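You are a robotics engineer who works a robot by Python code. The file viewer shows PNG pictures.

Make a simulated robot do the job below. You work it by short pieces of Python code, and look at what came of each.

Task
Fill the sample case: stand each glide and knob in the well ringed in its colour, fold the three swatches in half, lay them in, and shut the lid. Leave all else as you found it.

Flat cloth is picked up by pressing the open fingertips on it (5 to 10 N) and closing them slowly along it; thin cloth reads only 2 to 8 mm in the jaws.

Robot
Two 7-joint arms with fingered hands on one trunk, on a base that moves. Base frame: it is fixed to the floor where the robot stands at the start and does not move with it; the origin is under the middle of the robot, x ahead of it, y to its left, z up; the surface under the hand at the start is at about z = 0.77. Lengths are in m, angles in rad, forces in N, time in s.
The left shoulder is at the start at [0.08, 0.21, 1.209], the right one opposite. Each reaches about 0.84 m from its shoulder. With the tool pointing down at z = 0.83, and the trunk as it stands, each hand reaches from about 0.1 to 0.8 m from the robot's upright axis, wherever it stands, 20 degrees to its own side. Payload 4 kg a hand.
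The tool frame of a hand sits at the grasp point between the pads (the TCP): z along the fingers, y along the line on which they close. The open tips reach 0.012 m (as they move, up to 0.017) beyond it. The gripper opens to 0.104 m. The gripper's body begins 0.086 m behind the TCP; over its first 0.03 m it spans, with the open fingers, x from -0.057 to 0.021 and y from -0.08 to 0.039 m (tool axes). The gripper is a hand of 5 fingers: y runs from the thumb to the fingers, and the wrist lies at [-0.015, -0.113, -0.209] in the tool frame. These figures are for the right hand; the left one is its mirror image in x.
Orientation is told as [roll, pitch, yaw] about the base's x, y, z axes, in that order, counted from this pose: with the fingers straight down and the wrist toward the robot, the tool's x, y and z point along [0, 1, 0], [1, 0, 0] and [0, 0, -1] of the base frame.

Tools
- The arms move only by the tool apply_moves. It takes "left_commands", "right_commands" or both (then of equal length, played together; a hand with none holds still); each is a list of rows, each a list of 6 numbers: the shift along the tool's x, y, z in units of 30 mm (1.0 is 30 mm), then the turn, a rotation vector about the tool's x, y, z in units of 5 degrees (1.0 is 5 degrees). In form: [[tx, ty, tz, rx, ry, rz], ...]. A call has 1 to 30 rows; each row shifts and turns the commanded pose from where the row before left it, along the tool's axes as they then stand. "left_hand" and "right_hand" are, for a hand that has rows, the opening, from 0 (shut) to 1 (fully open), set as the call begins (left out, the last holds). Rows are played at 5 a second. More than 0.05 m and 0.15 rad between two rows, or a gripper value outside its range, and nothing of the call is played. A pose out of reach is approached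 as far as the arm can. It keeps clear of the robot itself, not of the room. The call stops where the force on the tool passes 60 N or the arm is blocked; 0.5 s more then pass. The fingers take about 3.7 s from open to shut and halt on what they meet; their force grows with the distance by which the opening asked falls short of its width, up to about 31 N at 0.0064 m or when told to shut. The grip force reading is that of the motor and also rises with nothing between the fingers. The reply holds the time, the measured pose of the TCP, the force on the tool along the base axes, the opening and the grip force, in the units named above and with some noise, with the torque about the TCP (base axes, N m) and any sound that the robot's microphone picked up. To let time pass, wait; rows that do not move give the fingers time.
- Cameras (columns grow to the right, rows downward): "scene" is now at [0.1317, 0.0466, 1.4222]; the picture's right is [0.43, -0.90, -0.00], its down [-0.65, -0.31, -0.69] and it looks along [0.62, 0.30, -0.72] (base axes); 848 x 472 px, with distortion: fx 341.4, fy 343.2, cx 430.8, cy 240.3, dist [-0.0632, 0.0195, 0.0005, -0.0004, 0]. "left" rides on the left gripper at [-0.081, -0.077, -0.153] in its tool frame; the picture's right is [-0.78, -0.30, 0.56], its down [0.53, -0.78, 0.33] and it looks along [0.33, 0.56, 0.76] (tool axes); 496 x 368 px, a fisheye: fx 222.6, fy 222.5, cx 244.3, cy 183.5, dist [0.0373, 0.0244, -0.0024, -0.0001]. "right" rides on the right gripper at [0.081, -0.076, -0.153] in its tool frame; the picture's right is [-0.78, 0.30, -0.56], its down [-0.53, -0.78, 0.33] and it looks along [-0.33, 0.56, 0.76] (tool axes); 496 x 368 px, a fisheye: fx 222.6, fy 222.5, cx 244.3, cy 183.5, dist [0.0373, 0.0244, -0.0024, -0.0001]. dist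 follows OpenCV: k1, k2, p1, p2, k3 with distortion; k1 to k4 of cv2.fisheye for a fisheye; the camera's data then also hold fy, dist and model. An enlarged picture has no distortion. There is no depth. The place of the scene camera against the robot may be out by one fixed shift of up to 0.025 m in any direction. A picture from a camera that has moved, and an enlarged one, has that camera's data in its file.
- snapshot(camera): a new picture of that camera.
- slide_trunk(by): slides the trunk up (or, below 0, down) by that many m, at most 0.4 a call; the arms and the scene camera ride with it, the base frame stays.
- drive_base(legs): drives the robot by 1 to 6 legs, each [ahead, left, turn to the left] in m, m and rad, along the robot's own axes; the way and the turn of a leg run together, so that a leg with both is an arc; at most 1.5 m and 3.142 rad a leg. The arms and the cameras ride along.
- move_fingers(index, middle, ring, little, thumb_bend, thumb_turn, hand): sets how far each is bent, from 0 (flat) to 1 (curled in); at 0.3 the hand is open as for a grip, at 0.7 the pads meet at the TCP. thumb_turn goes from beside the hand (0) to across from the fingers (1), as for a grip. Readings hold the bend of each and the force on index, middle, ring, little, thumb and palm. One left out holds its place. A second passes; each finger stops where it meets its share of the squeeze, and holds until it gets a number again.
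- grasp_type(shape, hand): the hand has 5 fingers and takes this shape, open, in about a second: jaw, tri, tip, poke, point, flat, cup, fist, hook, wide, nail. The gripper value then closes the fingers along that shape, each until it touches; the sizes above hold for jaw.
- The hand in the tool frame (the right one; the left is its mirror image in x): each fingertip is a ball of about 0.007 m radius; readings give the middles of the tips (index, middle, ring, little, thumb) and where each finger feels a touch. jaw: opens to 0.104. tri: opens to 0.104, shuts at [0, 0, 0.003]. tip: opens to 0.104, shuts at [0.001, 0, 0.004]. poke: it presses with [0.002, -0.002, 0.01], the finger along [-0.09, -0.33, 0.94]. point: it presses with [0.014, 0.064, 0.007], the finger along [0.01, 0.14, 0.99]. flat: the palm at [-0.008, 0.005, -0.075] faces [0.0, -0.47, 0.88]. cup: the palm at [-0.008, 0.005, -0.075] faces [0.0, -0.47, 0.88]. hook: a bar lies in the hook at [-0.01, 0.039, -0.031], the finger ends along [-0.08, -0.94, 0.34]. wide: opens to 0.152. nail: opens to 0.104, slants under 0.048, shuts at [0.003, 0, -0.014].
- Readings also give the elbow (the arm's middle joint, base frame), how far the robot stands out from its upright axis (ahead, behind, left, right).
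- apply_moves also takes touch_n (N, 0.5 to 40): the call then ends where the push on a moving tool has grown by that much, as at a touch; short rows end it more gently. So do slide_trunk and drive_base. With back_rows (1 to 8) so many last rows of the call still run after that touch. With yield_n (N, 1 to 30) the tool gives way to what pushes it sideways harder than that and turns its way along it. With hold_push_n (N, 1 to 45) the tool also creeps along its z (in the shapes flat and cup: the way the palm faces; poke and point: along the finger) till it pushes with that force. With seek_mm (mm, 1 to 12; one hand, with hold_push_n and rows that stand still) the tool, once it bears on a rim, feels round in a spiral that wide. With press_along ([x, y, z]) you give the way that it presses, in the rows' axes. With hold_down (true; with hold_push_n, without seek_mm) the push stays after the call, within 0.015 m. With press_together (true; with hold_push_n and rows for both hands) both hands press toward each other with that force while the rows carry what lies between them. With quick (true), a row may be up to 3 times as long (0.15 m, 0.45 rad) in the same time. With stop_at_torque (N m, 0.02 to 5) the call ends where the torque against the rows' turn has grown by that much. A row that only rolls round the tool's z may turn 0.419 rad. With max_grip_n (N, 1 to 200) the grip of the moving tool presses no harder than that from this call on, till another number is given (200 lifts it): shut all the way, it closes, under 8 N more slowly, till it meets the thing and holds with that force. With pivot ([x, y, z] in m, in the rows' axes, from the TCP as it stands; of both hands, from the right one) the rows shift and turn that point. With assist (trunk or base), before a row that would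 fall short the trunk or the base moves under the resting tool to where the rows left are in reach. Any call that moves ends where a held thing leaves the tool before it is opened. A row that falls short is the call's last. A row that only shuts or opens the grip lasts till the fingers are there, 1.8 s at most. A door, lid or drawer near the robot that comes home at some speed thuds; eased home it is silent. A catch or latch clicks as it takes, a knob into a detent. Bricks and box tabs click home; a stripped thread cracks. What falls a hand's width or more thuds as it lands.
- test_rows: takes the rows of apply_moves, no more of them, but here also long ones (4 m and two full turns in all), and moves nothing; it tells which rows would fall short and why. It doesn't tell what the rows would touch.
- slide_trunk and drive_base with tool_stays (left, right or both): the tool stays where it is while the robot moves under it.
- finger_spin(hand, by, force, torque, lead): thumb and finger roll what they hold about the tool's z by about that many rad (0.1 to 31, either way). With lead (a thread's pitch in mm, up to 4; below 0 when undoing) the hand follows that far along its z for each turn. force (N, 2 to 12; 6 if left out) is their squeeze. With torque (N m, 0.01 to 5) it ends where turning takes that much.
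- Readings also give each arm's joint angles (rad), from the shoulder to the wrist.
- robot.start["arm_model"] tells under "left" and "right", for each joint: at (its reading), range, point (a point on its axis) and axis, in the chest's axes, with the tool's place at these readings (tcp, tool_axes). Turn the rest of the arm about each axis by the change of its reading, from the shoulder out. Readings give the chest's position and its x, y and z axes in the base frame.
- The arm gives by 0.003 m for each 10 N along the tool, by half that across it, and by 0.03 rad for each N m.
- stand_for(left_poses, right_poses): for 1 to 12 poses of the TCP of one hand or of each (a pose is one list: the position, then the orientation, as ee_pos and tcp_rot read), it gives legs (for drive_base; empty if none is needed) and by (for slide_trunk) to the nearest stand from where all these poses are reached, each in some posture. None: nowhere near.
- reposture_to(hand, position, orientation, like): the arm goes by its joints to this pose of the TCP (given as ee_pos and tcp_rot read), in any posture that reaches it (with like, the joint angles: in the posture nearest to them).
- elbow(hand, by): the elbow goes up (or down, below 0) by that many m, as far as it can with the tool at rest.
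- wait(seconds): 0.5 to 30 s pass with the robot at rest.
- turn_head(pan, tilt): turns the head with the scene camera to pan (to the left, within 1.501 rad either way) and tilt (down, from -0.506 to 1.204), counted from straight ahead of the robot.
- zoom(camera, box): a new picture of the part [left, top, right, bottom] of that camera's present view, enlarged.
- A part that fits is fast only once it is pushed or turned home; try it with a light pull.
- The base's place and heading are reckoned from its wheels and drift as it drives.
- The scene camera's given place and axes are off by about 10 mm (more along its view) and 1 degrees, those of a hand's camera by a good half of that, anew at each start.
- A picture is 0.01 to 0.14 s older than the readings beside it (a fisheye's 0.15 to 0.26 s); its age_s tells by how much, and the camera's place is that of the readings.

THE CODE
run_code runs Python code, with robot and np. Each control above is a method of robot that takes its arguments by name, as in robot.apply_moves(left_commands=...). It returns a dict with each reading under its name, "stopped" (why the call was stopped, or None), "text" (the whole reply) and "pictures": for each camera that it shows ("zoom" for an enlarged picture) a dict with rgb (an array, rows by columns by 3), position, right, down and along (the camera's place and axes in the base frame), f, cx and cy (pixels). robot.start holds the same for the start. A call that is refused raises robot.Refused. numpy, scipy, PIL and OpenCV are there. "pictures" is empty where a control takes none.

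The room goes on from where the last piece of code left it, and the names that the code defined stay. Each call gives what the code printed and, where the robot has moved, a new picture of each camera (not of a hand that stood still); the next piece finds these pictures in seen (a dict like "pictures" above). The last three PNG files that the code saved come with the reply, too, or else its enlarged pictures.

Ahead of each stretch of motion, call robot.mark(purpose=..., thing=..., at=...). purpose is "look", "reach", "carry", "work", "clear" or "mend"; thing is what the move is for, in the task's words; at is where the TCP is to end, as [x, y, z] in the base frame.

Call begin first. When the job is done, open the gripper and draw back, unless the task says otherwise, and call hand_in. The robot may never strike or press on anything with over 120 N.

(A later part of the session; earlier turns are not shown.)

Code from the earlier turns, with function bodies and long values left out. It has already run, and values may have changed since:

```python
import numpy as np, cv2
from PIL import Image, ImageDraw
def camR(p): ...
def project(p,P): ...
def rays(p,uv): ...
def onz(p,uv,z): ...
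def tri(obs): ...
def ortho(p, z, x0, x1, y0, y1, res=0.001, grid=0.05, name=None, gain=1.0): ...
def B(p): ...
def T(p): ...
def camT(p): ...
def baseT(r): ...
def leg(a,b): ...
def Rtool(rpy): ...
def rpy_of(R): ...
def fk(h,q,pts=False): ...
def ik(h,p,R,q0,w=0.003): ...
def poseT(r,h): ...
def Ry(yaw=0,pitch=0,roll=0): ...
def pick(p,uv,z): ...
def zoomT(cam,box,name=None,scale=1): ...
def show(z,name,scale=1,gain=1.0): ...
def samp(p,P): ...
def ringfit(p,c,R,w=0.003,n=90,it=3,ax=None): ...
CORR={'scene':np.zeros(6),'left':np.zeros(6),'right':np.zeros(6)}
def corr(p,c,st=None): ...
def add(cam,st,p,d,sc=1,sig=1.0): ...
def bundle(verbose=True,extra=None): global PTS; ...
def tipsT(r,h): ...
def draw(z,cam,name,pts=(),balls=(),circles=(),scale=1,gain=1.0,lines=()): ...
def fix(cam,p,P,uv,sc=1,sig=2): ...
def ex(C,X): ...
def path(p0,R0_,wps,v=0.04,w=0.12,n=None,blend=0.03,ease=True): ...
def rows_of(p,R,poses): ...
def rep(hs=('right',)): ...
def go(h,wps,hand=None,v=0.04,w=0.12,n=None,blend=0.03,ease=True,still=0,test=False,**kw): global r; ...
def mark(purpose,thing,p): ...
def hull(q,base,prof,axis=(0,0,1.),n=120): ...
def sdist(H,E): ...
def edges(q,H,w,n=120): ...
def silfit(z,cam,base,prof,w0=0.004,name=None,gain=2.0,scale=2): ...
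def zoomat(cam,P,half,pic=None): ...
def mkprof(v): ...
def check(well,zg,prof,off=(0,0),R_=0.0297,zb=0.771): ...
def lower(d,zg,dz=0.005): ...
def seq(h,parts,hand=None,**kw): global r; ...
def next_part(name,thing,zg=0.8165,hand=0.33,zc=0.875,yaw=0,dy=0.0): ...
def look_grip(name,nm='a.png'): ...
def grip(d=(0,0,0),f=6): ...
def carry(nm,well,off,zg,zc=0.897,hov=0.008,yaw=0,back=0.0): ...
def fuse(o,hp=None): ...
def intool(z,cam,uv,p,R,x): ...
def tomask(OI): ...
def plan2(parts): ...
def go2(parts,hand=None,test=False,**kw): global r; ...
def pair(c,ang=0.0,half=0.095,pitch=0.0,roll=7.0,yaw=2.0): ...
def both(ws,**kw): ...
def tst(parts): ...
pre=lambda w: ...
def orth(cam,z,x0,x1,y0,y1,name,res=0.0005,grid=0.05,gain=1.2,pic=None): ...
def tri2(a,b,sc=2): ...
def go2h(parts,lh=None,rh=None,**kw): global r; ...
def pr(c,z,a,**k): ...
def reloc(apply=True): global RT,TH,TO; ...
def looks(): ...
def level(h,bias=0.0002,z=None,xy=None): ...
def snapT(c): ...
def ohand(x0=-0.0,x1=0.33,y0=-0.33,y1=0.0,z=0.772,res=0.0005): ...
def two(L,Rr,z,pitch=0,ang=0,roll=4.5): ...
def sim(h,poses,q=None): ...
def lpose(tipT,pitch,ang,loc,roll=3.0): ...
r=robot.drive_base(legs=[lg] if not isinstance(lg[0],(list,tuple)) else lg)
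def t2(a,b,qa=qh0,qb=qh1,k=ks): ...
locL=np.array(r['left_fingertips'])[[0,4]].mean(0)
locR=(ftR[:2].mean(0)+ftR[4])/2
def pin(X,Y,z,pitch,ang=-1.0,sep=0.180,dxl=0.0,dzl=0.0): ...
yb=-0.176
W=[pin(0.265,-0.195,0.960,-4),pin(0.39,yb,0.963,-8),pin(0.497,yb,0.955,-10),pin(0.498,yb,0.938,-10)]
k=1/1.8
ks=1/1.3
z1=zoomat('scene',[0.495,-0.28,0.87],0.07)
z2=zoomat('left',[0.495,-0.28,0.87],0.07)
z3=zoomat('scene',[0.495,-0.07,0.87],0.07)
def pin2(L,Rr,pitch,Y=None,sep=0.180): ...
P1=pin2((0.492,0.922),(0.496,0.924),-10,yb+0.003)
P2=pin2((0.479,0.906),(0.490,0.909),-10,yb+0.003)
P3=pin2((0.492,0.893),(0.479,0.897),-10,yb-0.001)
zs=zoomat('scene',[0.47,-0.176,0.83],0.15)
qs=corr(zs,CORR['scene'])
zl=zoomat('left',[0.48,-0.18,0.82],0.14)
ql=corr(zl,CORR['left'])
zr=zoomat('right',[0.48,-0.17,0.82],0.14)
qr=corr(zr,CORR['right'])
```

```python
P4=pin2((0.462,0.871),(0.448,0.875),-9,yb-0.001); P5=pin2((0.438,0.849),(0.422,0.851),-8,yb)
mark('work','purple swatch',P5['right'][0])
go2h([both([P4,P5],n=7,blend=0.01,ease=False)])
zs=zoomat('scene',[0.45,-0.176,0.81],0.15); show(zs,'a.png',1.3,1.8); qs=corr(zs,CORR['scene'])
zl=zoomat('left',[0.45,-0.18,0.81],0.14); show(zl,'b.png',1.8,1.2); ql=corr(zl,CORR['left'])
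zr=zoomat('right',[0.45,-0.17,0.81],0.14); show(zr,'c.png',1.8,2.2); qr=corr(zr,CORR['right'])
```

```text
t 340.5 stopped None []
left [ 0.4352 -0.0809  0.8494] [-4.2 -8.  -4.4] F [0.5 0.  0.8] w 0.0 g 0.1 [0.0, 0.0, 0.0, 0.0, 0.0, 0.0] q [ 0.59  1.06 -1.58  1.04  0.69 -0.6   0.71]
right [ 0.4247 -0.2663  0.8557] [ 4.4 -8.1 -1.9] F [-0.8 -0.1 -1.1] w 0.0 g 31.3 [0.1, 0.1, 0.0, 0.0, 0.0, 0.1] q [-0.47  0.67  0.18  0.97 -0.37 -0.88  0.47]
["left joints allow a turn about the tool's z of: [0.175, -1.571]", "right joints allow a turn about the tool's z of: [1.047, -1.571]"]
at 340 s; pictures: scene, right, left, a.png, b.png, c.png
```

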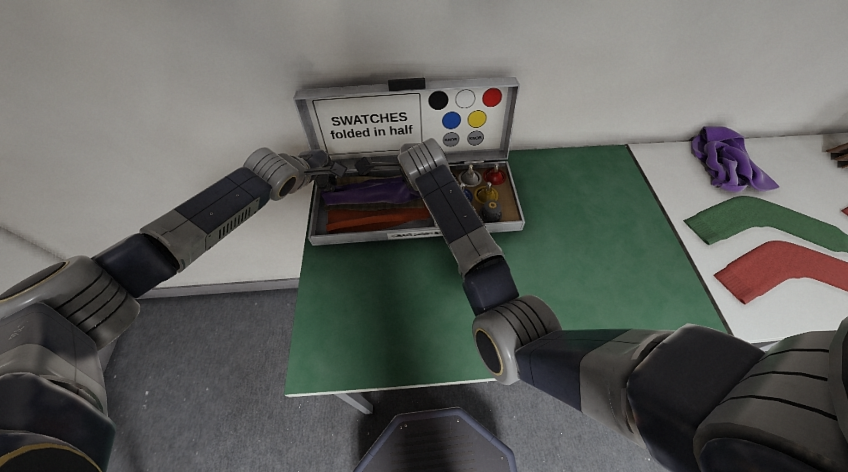

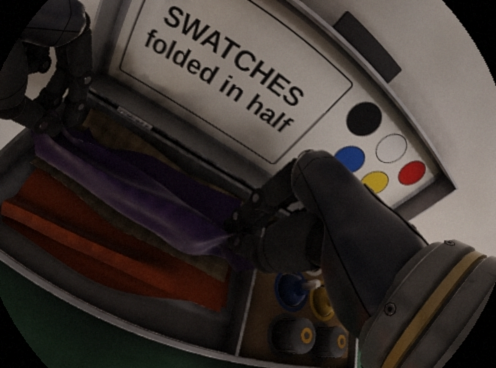

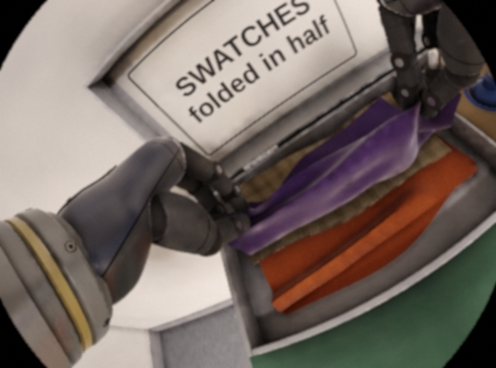

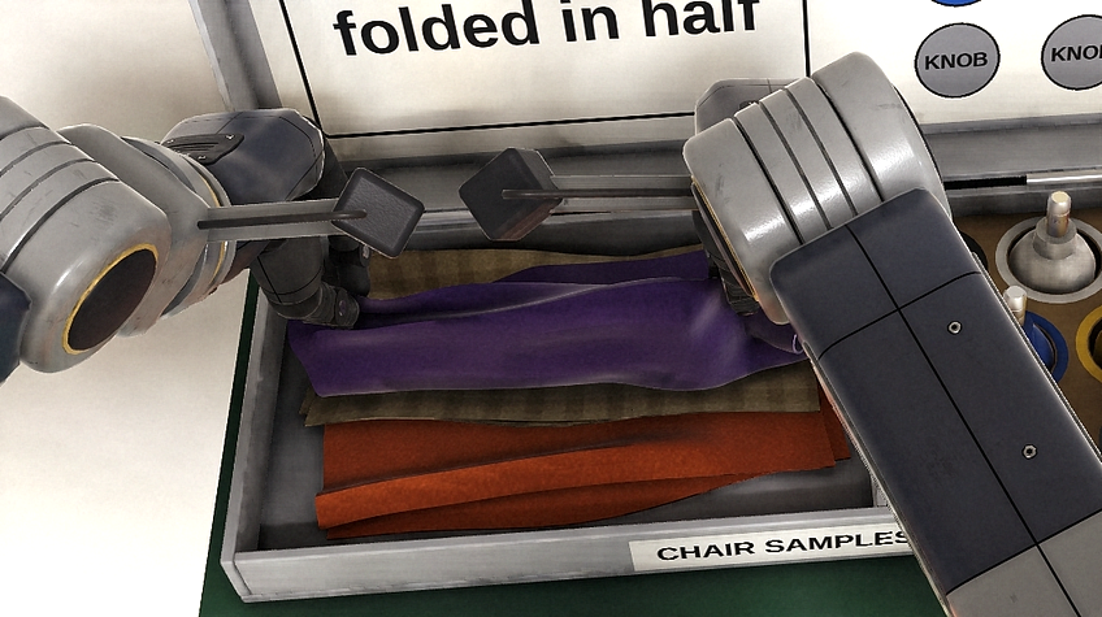

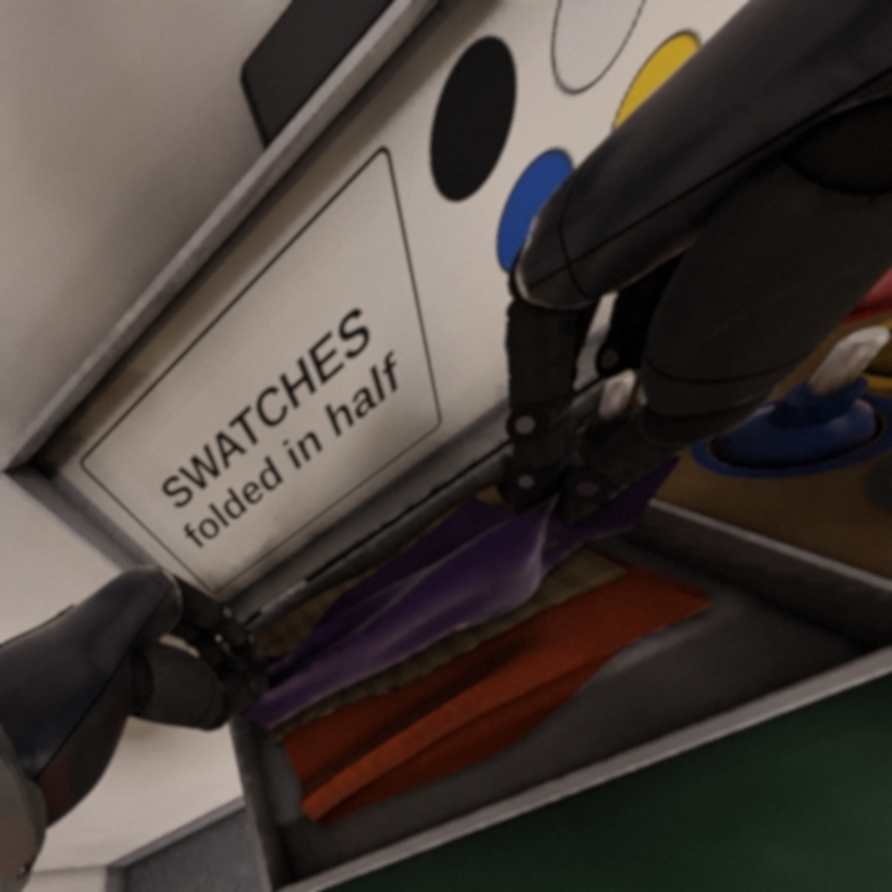

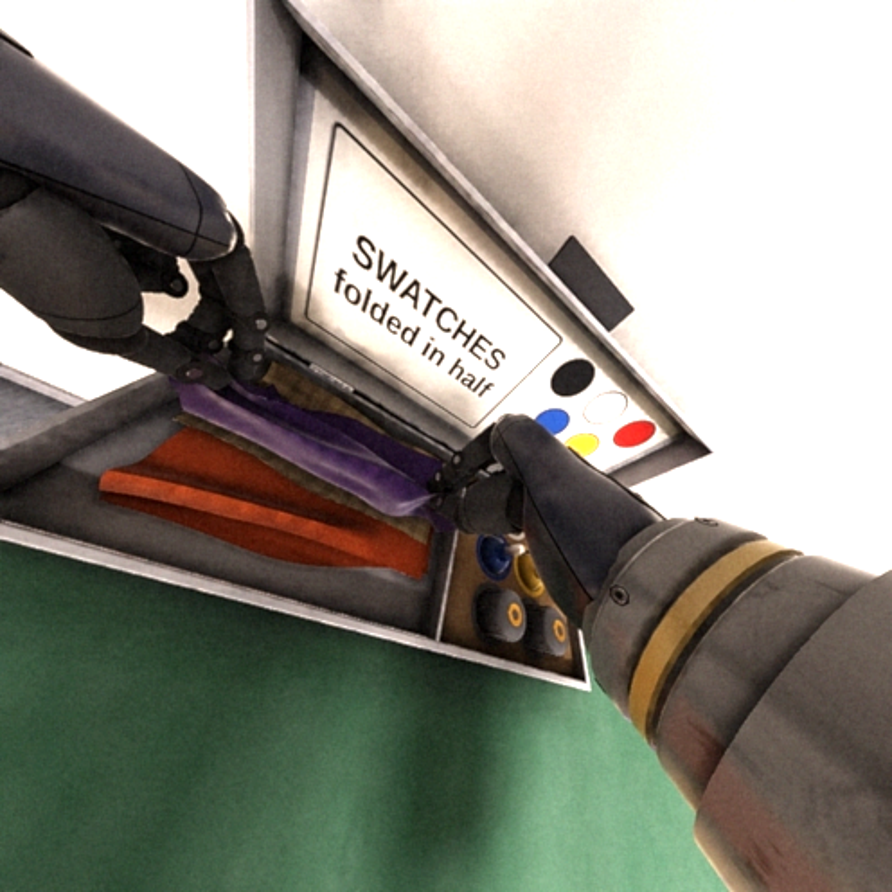

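```python
def o3(z,x0=0.32,x1=0.54,y0=-0.34,y1=-0.01,cams=('scene','left','right'),name='c.png',res=0.0004):
    G={'scene':1.8,'left':1.5,'right':2.6}; ims=[]
    for c in cams:
        zz=zoomat(c,[(x0+x1)/2,(y0+y1)/2,z],0.17 if c!='scene' else 0.16)
        ims.append(ortho(corr(zz,CORR[c]) if c=='scene' else snapT(c),z,x0,x1,y0,y1,res=res,grid=0.02,gain=G[c]))
    I=Image.new('RGB',(ims[0].size[0],sum(i.size[1] for i in ims)))
    for n,i in enumerate(ims): I.paste(i,(0,n*i.size[1]))
    I.save(name)
o3(0.79)
```

```text
at 340 s; pictures: c.png
```

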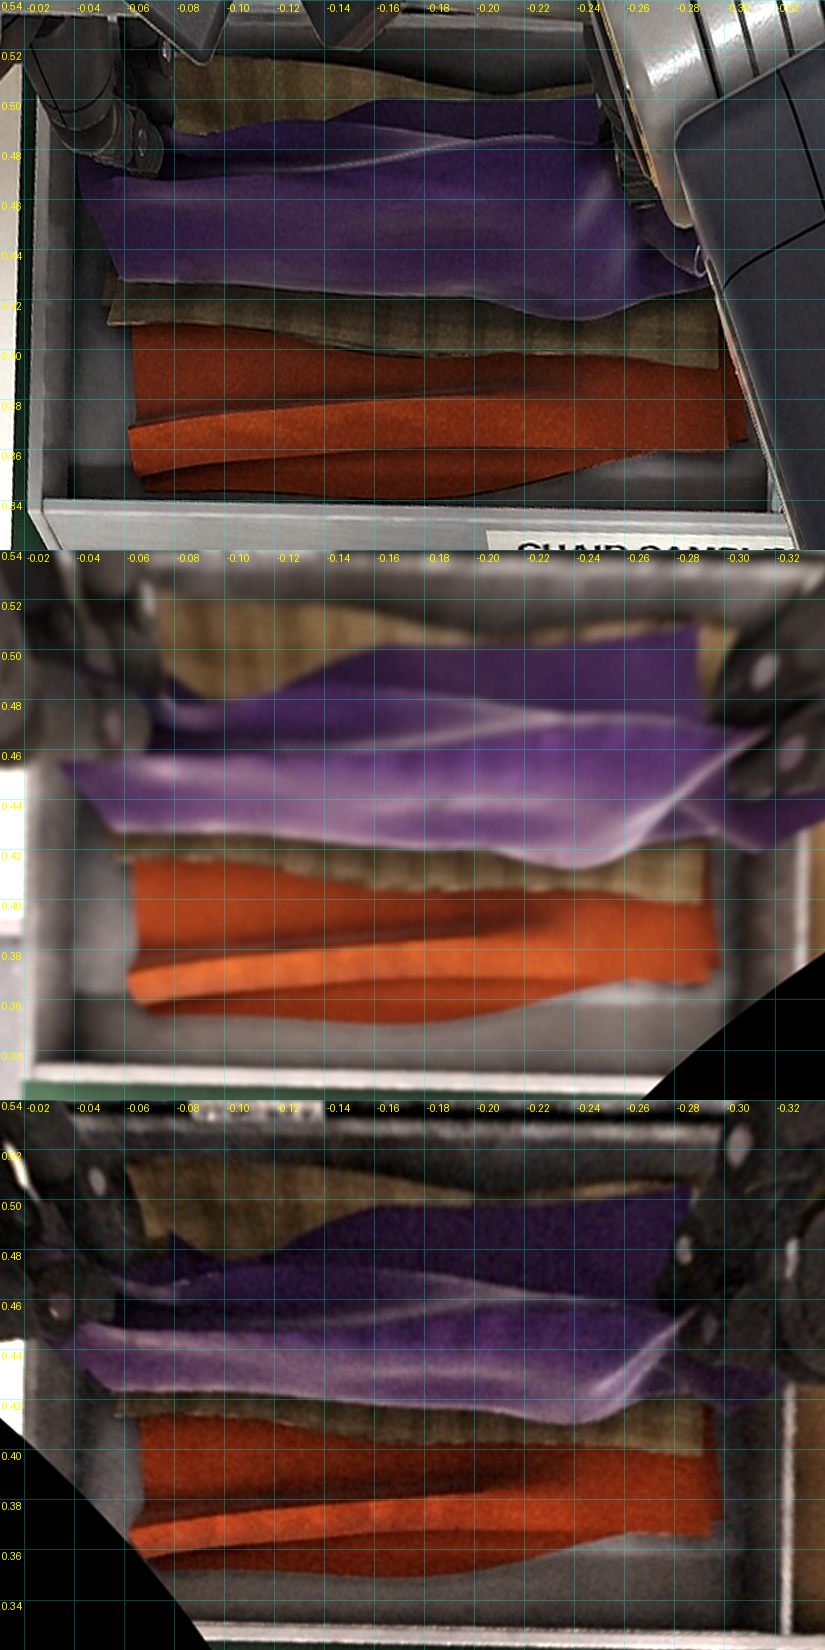

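```python
P6=pin2((0.408,0.824),(0.401,0.826),-7,yb); P7=pin2((0.383,0.8035),(0.383,0.803),-5,yb+0.001)
mark('work','purple swatch',P7['right'][0])
go2h([both([P6,P7],n=8,blend=0.01)])
print(tipsT(r,'left')[[0,1,4]],tipsT(r,'right')[[0,1,4]])
o3(0.79)
zl=zoomat('left',[0.39,-0.265,0.80],0.06); show(zl,'a.png',1.6,1.8)
zr=zoomat('right',[0.39,-0.085,0.80],0.06); show(zr,'b.png',1.6,2.6)
```

```text
t 342.6 stopped None []
left [ 0.3796 -0.0807  0.8056] [-4.6 -5.  -1.1] F [ 1.7 -0.7  0.4] w 0.0 g 0.0 [0.0, 0.0, 0.1, 0.1, 0.1, 0.0] q [ 0.71  0.93 -1.63  1.18  0.48 -0.67  0.86]
right [ 0.3868 -0.2654  0.8074] [ 4.6 -4.9  0.6] F [-0.4  0.5 -1. ] w 0.0 g 30.6 [0.0, 0.0, 0.0, 0.0, 0.0, 0.1] q [-0.48  0.56  0.18  1.   -0.31 -0.84  0.44]
["left joints allow a turn about the tool's z of: [0.349, -1.745]", "right joints allow a turn about the tool's z of: [1.222, -1.571]"]
[[ 0.3894 -0.0882  0.804 ]
 [ 0.3695 -0.069   0.8189]
 [ 0.3752 -0.0833  0.8047]] [[ 0.3871 -0.2563  0.804 ]
 [ 0.3894 -0.2732  0.8021]
 [ 0.3786 -0.265   0.803 ]]
at 343 s; pictures: scene, right, left, c.png, a.png, b.png
```

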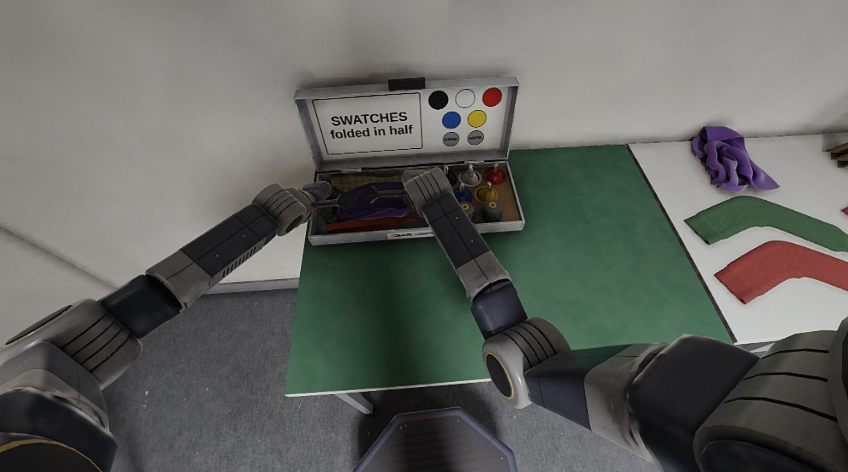

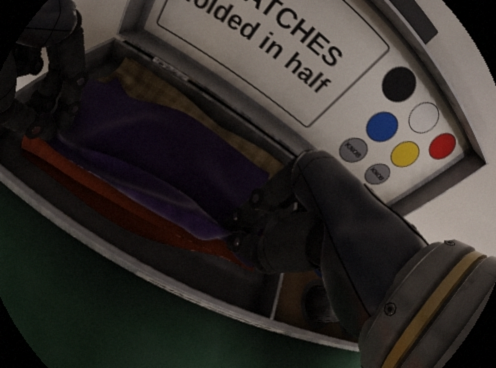

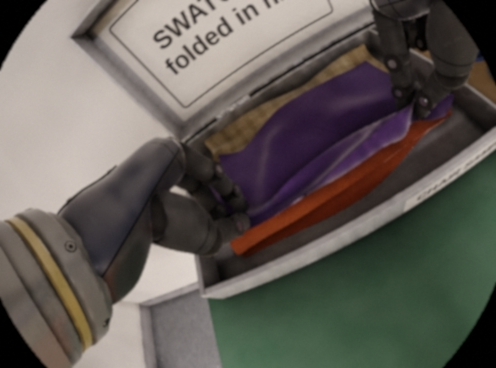

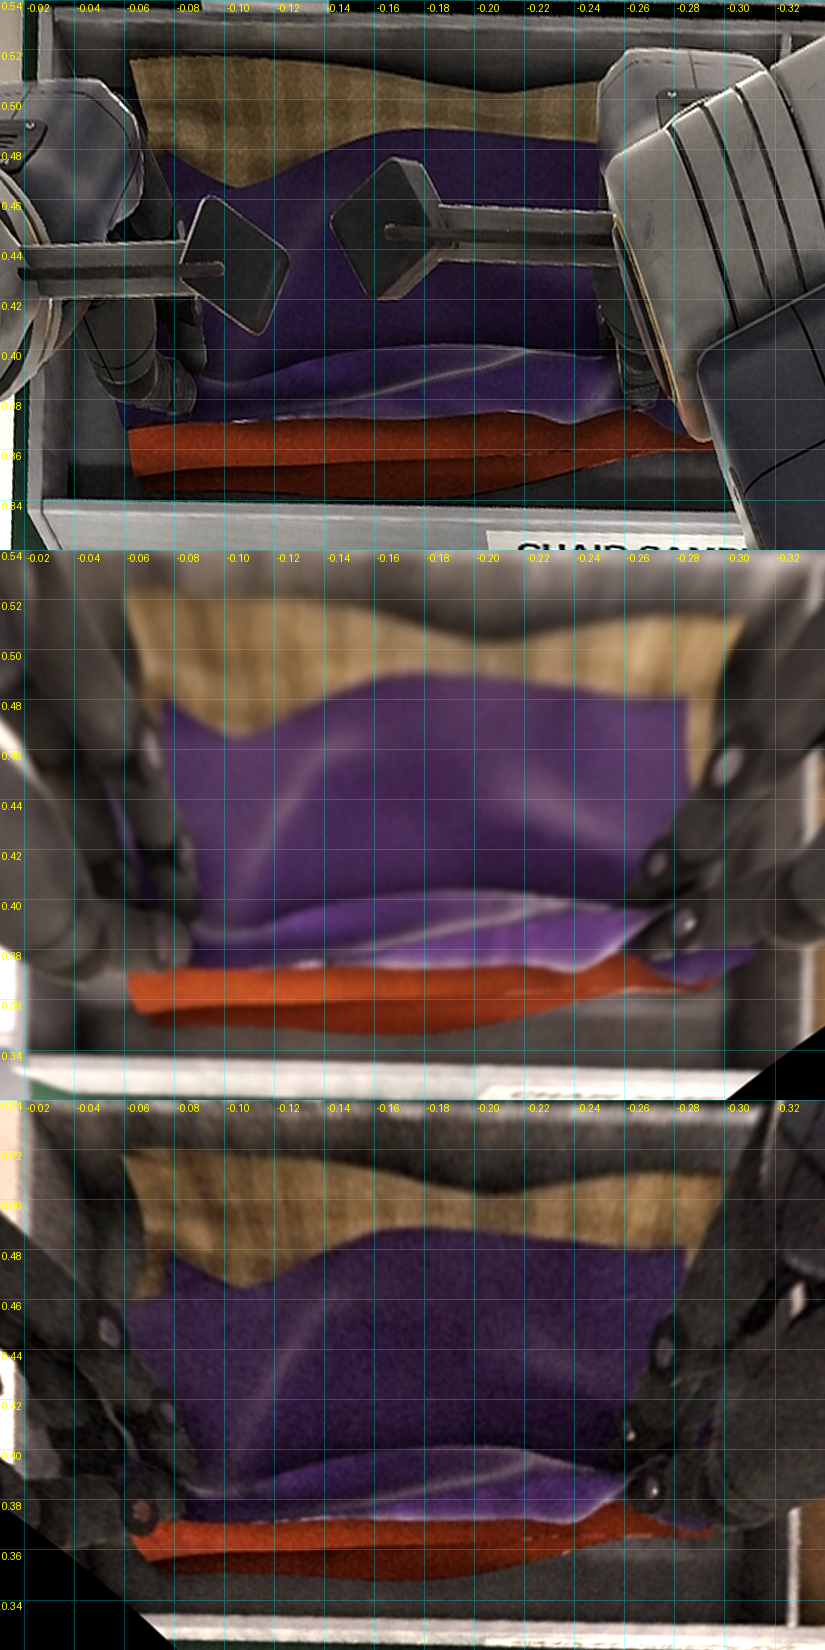

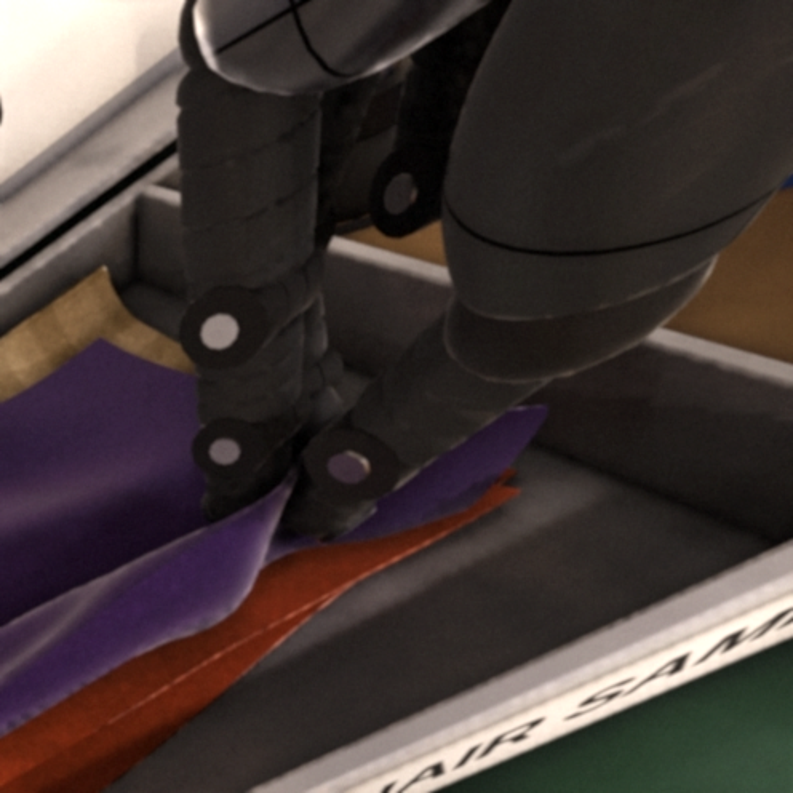

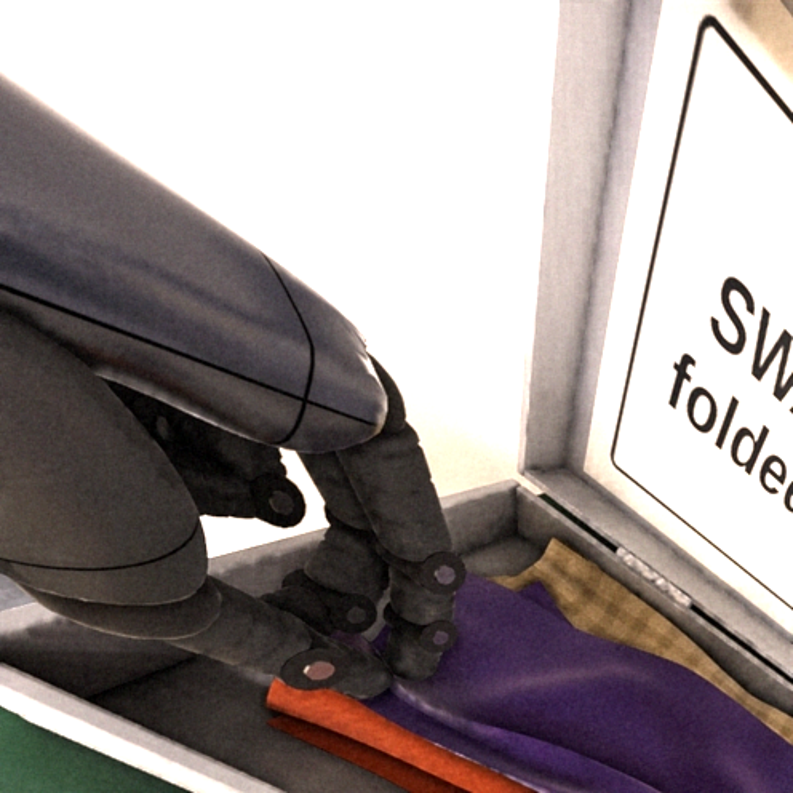

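```python
pL,RL=poseT(r,'left'); pR,RR=poseT(r,'right')
mark('clear','purple swatch',pR+[-0.012,0,0.055])
go2h([dict(left=[(pL+[-0.005,0,0.002],RL)],right=[(pR+[-0.007,0,0.001],RR)],n=4),
      dict(left=[(pL+[-0.010,0,0.055],RL)],right=[(pR+[-0.012,0,0.055],RR)],n=5)],lh=0.22,rh=0.22)
o3(0.79)
zl=zoomat('left',[0.43,-0.24,0.79],0.09); show(zl,'a.png',1.8,1.6)
zr=zoomat('right',[0.43,-0.10,0.79],0.09); show(zr,'b.png',1.8,2.6)
```

```text
t 344.9 stopped None []
left [ 0.3698 -0.0803  0.8607] [-4.6 -5.  -1.1] F [ 0.9 -0.6  0. ] w 0.022 g 0.0 [0.0, 0.1, 0.1, 0.0, 0.0, 0.1] q [ 0.77  1.   -1.62  1.36  0.54 -0.81  0.86]
right [ 0.3743 -0.2651  0.8626] [ 4.6 -4.9  0.6] F [-1.2 -1.7 -1.2] w 0.0239 g 0.1 [0.0, 0.1, 0.1, 0.0, 0.1, 0.0] q [-0.51  0.55  0.18  1.2  -0.28 -1.03  0.4 ]
["left joints allow a turn about the tool's z of: [0.349, -2.094]", "right joints allow a turn about the tool's z of: [1.396, -1.92]"]
at 345 s; pictures: scene, right, left, c.png, a.png, b.png
```

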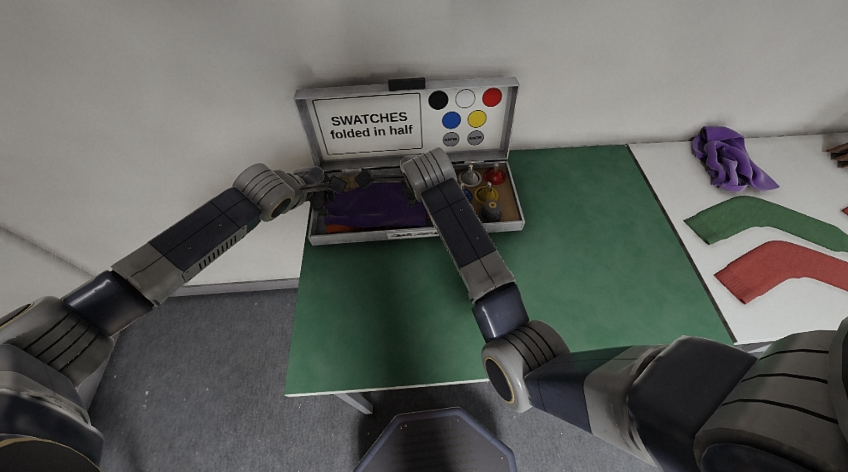

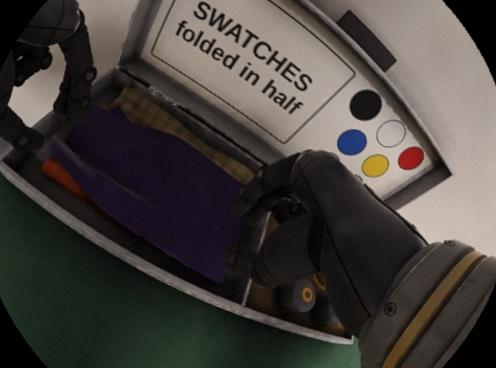

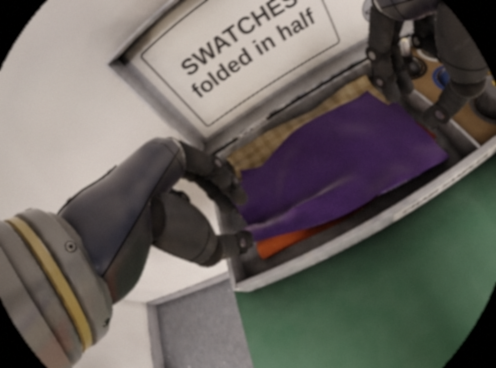

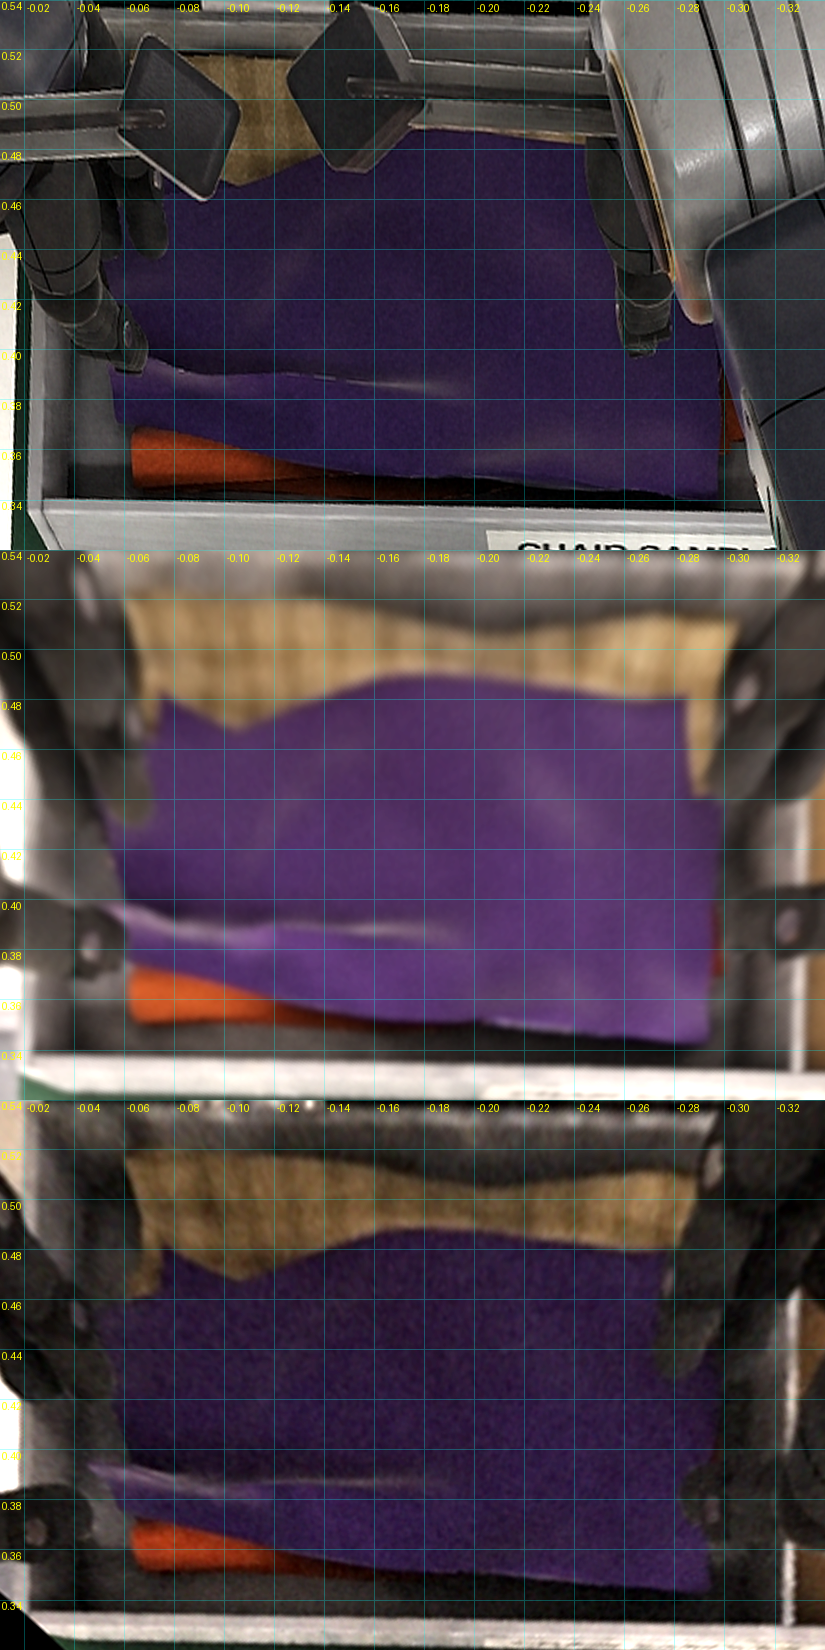

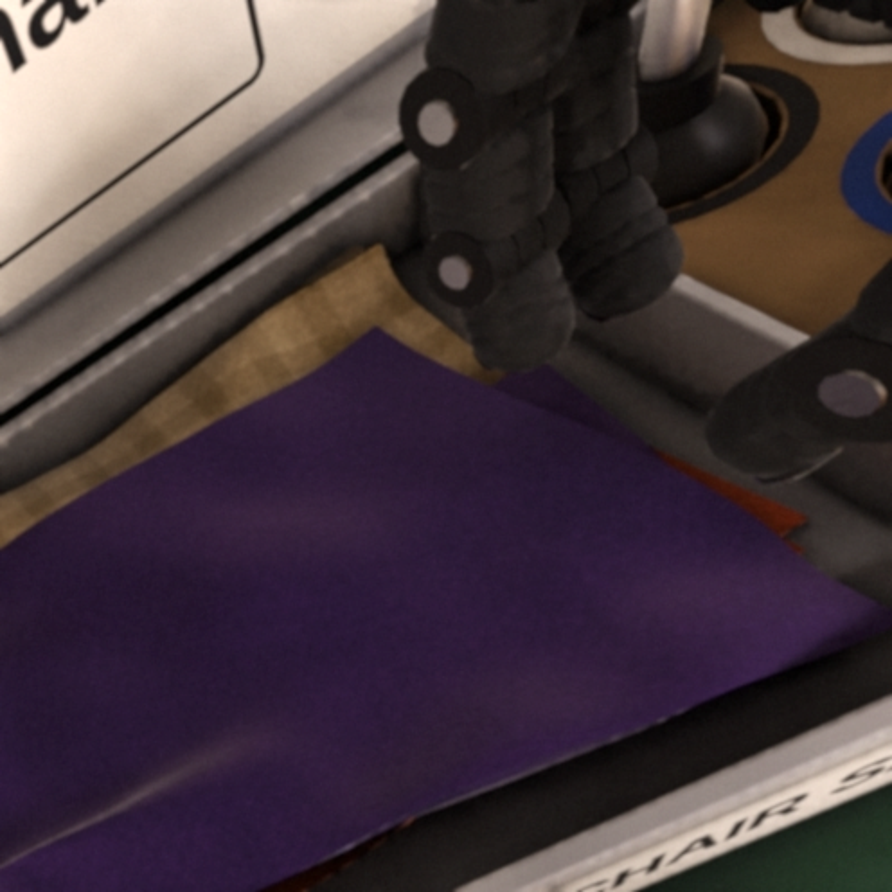

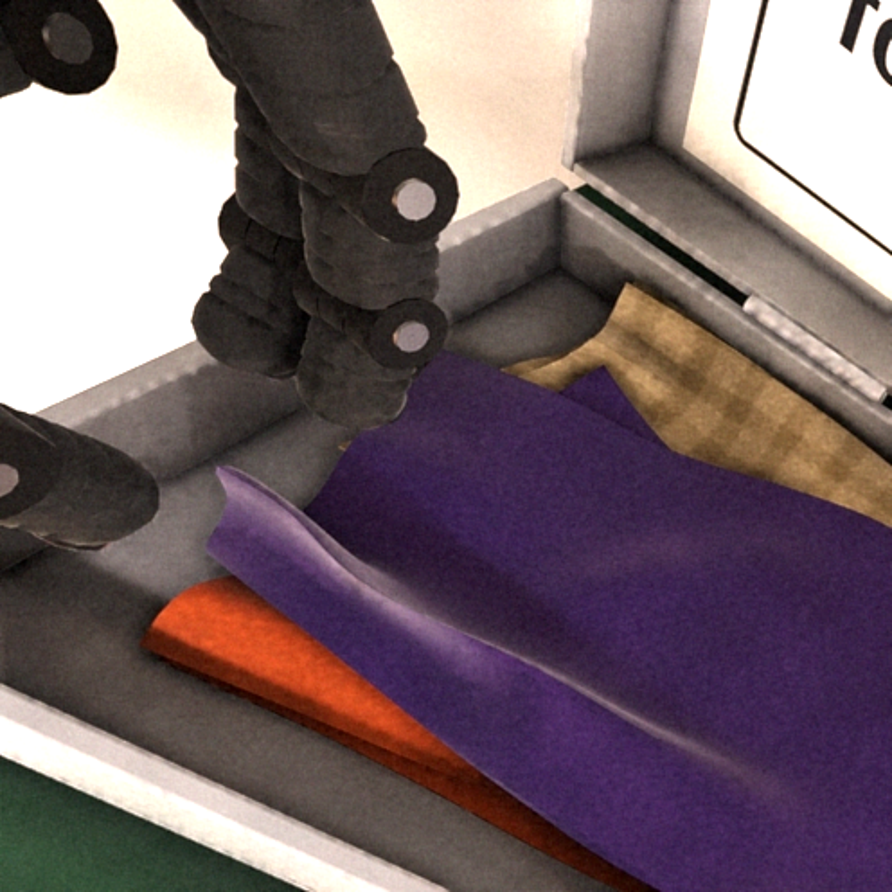

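```python
import linecache
fn=pr.__code__.co_filename; print(fn, pair.__code__.co_filename, o3.__code__.co_filename)
ks_=[k for k in linecache.cache if k[:5]==fn[:5]]
print(len(ks_),ks_[:3],ks_[-3:])
```

```text
code55 code45 code140
11 ['code5', 'code50', 'code51'] ['code57', 'code58', 'code59']
at 345 s; pictures: none, as the robot has not moved
```

```python
RLd=Ry(-3,1.5,-3.0); RRd=Ry(1,7,2.5)
lL=np.array([0.0,0.003,0.004]); lR=np.array([0.0,0.059,0.0035])
cL=np.array([0.441,-0.073,0.802]); cR=np.array([0.389,-0.270,0.797])
wl=(cL-RLd@lL,RLd); wr=(cR-RRd@lR,RRd); print(wl[0],wr[0], wr[0]+RRd@[0,-0.06,0.002])
parts=[dict(left=[(wl[0]+[-0.005,0,0.035],RLd),wl],right=[(wr[0]+[0,0,0.04],RRd),wr],n=13,blend=0.02)]
tst(parts+[dict(left=[(wl[0]+[0.025,-0.02,-0.006],RLd)],right=[(wr[0]+[-0.03,-0.007,-0.006],RRd)],n=4)])
print(r['left_joint angles'],r['right_joint angles'])
```

```text
[ 0.4381 -0.0726  0.8061] [ 0.3309 -0.2712  0.8077] [ 0.2711 -0.2721  0.813 ]
['every row is in reach']
[0.773, 1.004, -1.616, 1.361, 0.539, -0.812, 0.86] [-0.506, 0.553, 0.176, 1.203, -0.284, -1.033, 0.4]
at 345 s; pictures: scene
```

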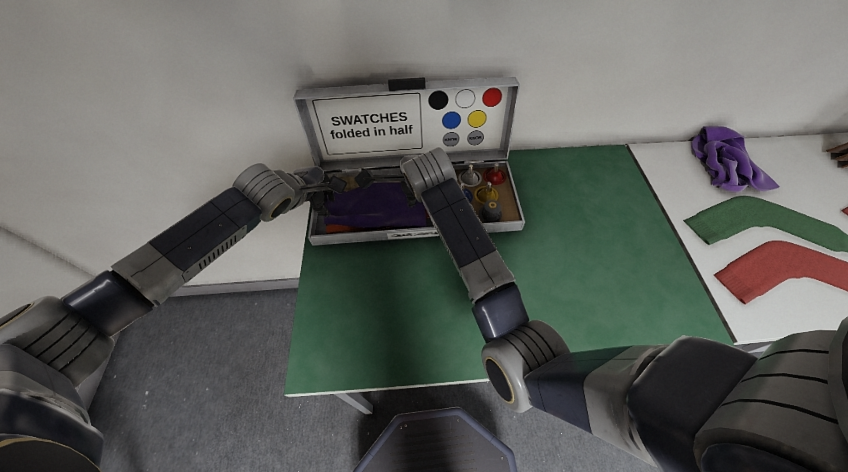

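```python
parts=[dict(left=[(wl[0]+[-0.005,0,0.035],RLd),wl],right=[(wr[0]+[0,0,0.04],RRd),wr],n=15,blend=0.02)]
mark('mend','purple swatch (square the fold)',wr[0])
go2h(parts,lh=0.06,rh=1.0)
print(tipsT(r,'left')[[0,1,4]],tipsT(r,'right')[[0,1,4]])
go2h([5],hold_push_n=3.5)
print(tipsT(r,'left')[[0,1,4]],tipsT(r,'right')[[0,1,4]])
o3(0.788)
zl=zoomat('left',[0.41,-0.27,0.79],0.08); show(zl,'a.png',1.8,1.6)
zr=zoomat('right',[0.42,-0.09,0.79],0.08); show(zr,'b.png',1.8,2.6)
```

```text
t 348.1 stopped None []
left [ 0.4382 -0.0723  0.8062] [-2.8  1.6 -2.6] F [ 0.4  0.3 -0.5] w 0.0062 g 0.1 [0.0, 0.0, 0.1, 0.0, 0.0, 0.1] q [ 0.43  1.06 -1.52  0.77  0.92 -0.65  0.5 ]
right [ 0.3312 -0.2718  0.8075] [2.5 6.8 0.9] F [ 0.  -1.1 -0.9] w 0.0977 g 0.1 [0.1, 0.0, 0.0, 0.0, 0.1, 0.1] q [-0.51  0.53  0.18  1.13 -0.24 -1.14  0.38]
["left joints allow a turn about the tool's z of: [0.175, -1.047]", "right joints allow a turn about the tool's z of: [1.222, -1.571]"]
[[ 0.4478 -0.0812  0.803 ]
 [ 0.4485 -0.0637  0.8016]
 [ 0.4269 -0.0725  0.8034]] [[ 0.3877 -0.2623  0.7982]
 [ 0.3893 -0.2791  0.797 ]
 [ 0.2718 -0.2727  0.8142]]
t 349.6 stopped None []
left [ 0.4381 -0.072   0.7969] [-2.8  1.6 -2.6] F [ 0.8 -0.5  0.7] w 0.0062 g 0.1 [0.0, 0.0, 0.0, 0.0, 0.1, 0.0] q [ 0.42  1.05 -1.52  0.73  0.92 -0.63  0.49]
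right [ 0.3301 -0.2713  0.7988] [2.5 6.6 0.9] F [ 0.2 -2.4  1.3] w 0.0977 g 0.1 [0.0, 0.0, 0.0, 0.0, 0.1, 0.1] q [-0.51  0.52  0.18  1.11 -0.25 -1.11  0.39]
["left joints allow a turn about the tool's z of: [0.175, -1.047]", "right joints allow a turn about the tool's z of: [1.222, -1.571]"]
[[ 0.4477 -0.0809  0.7937]
 [ 0.4485 -0.0634  0.7923]
 [ 0.4268 -0.0722  0.7941]] [[ 0.3866 -0.2619  0.7897]
 [ 0.3882 -0.2786  0.7885]
 [ 0.2706 -0.2722  0.8053]]
at 352 s; pictures: scene, right, left, c.png, a.png, b.png
```

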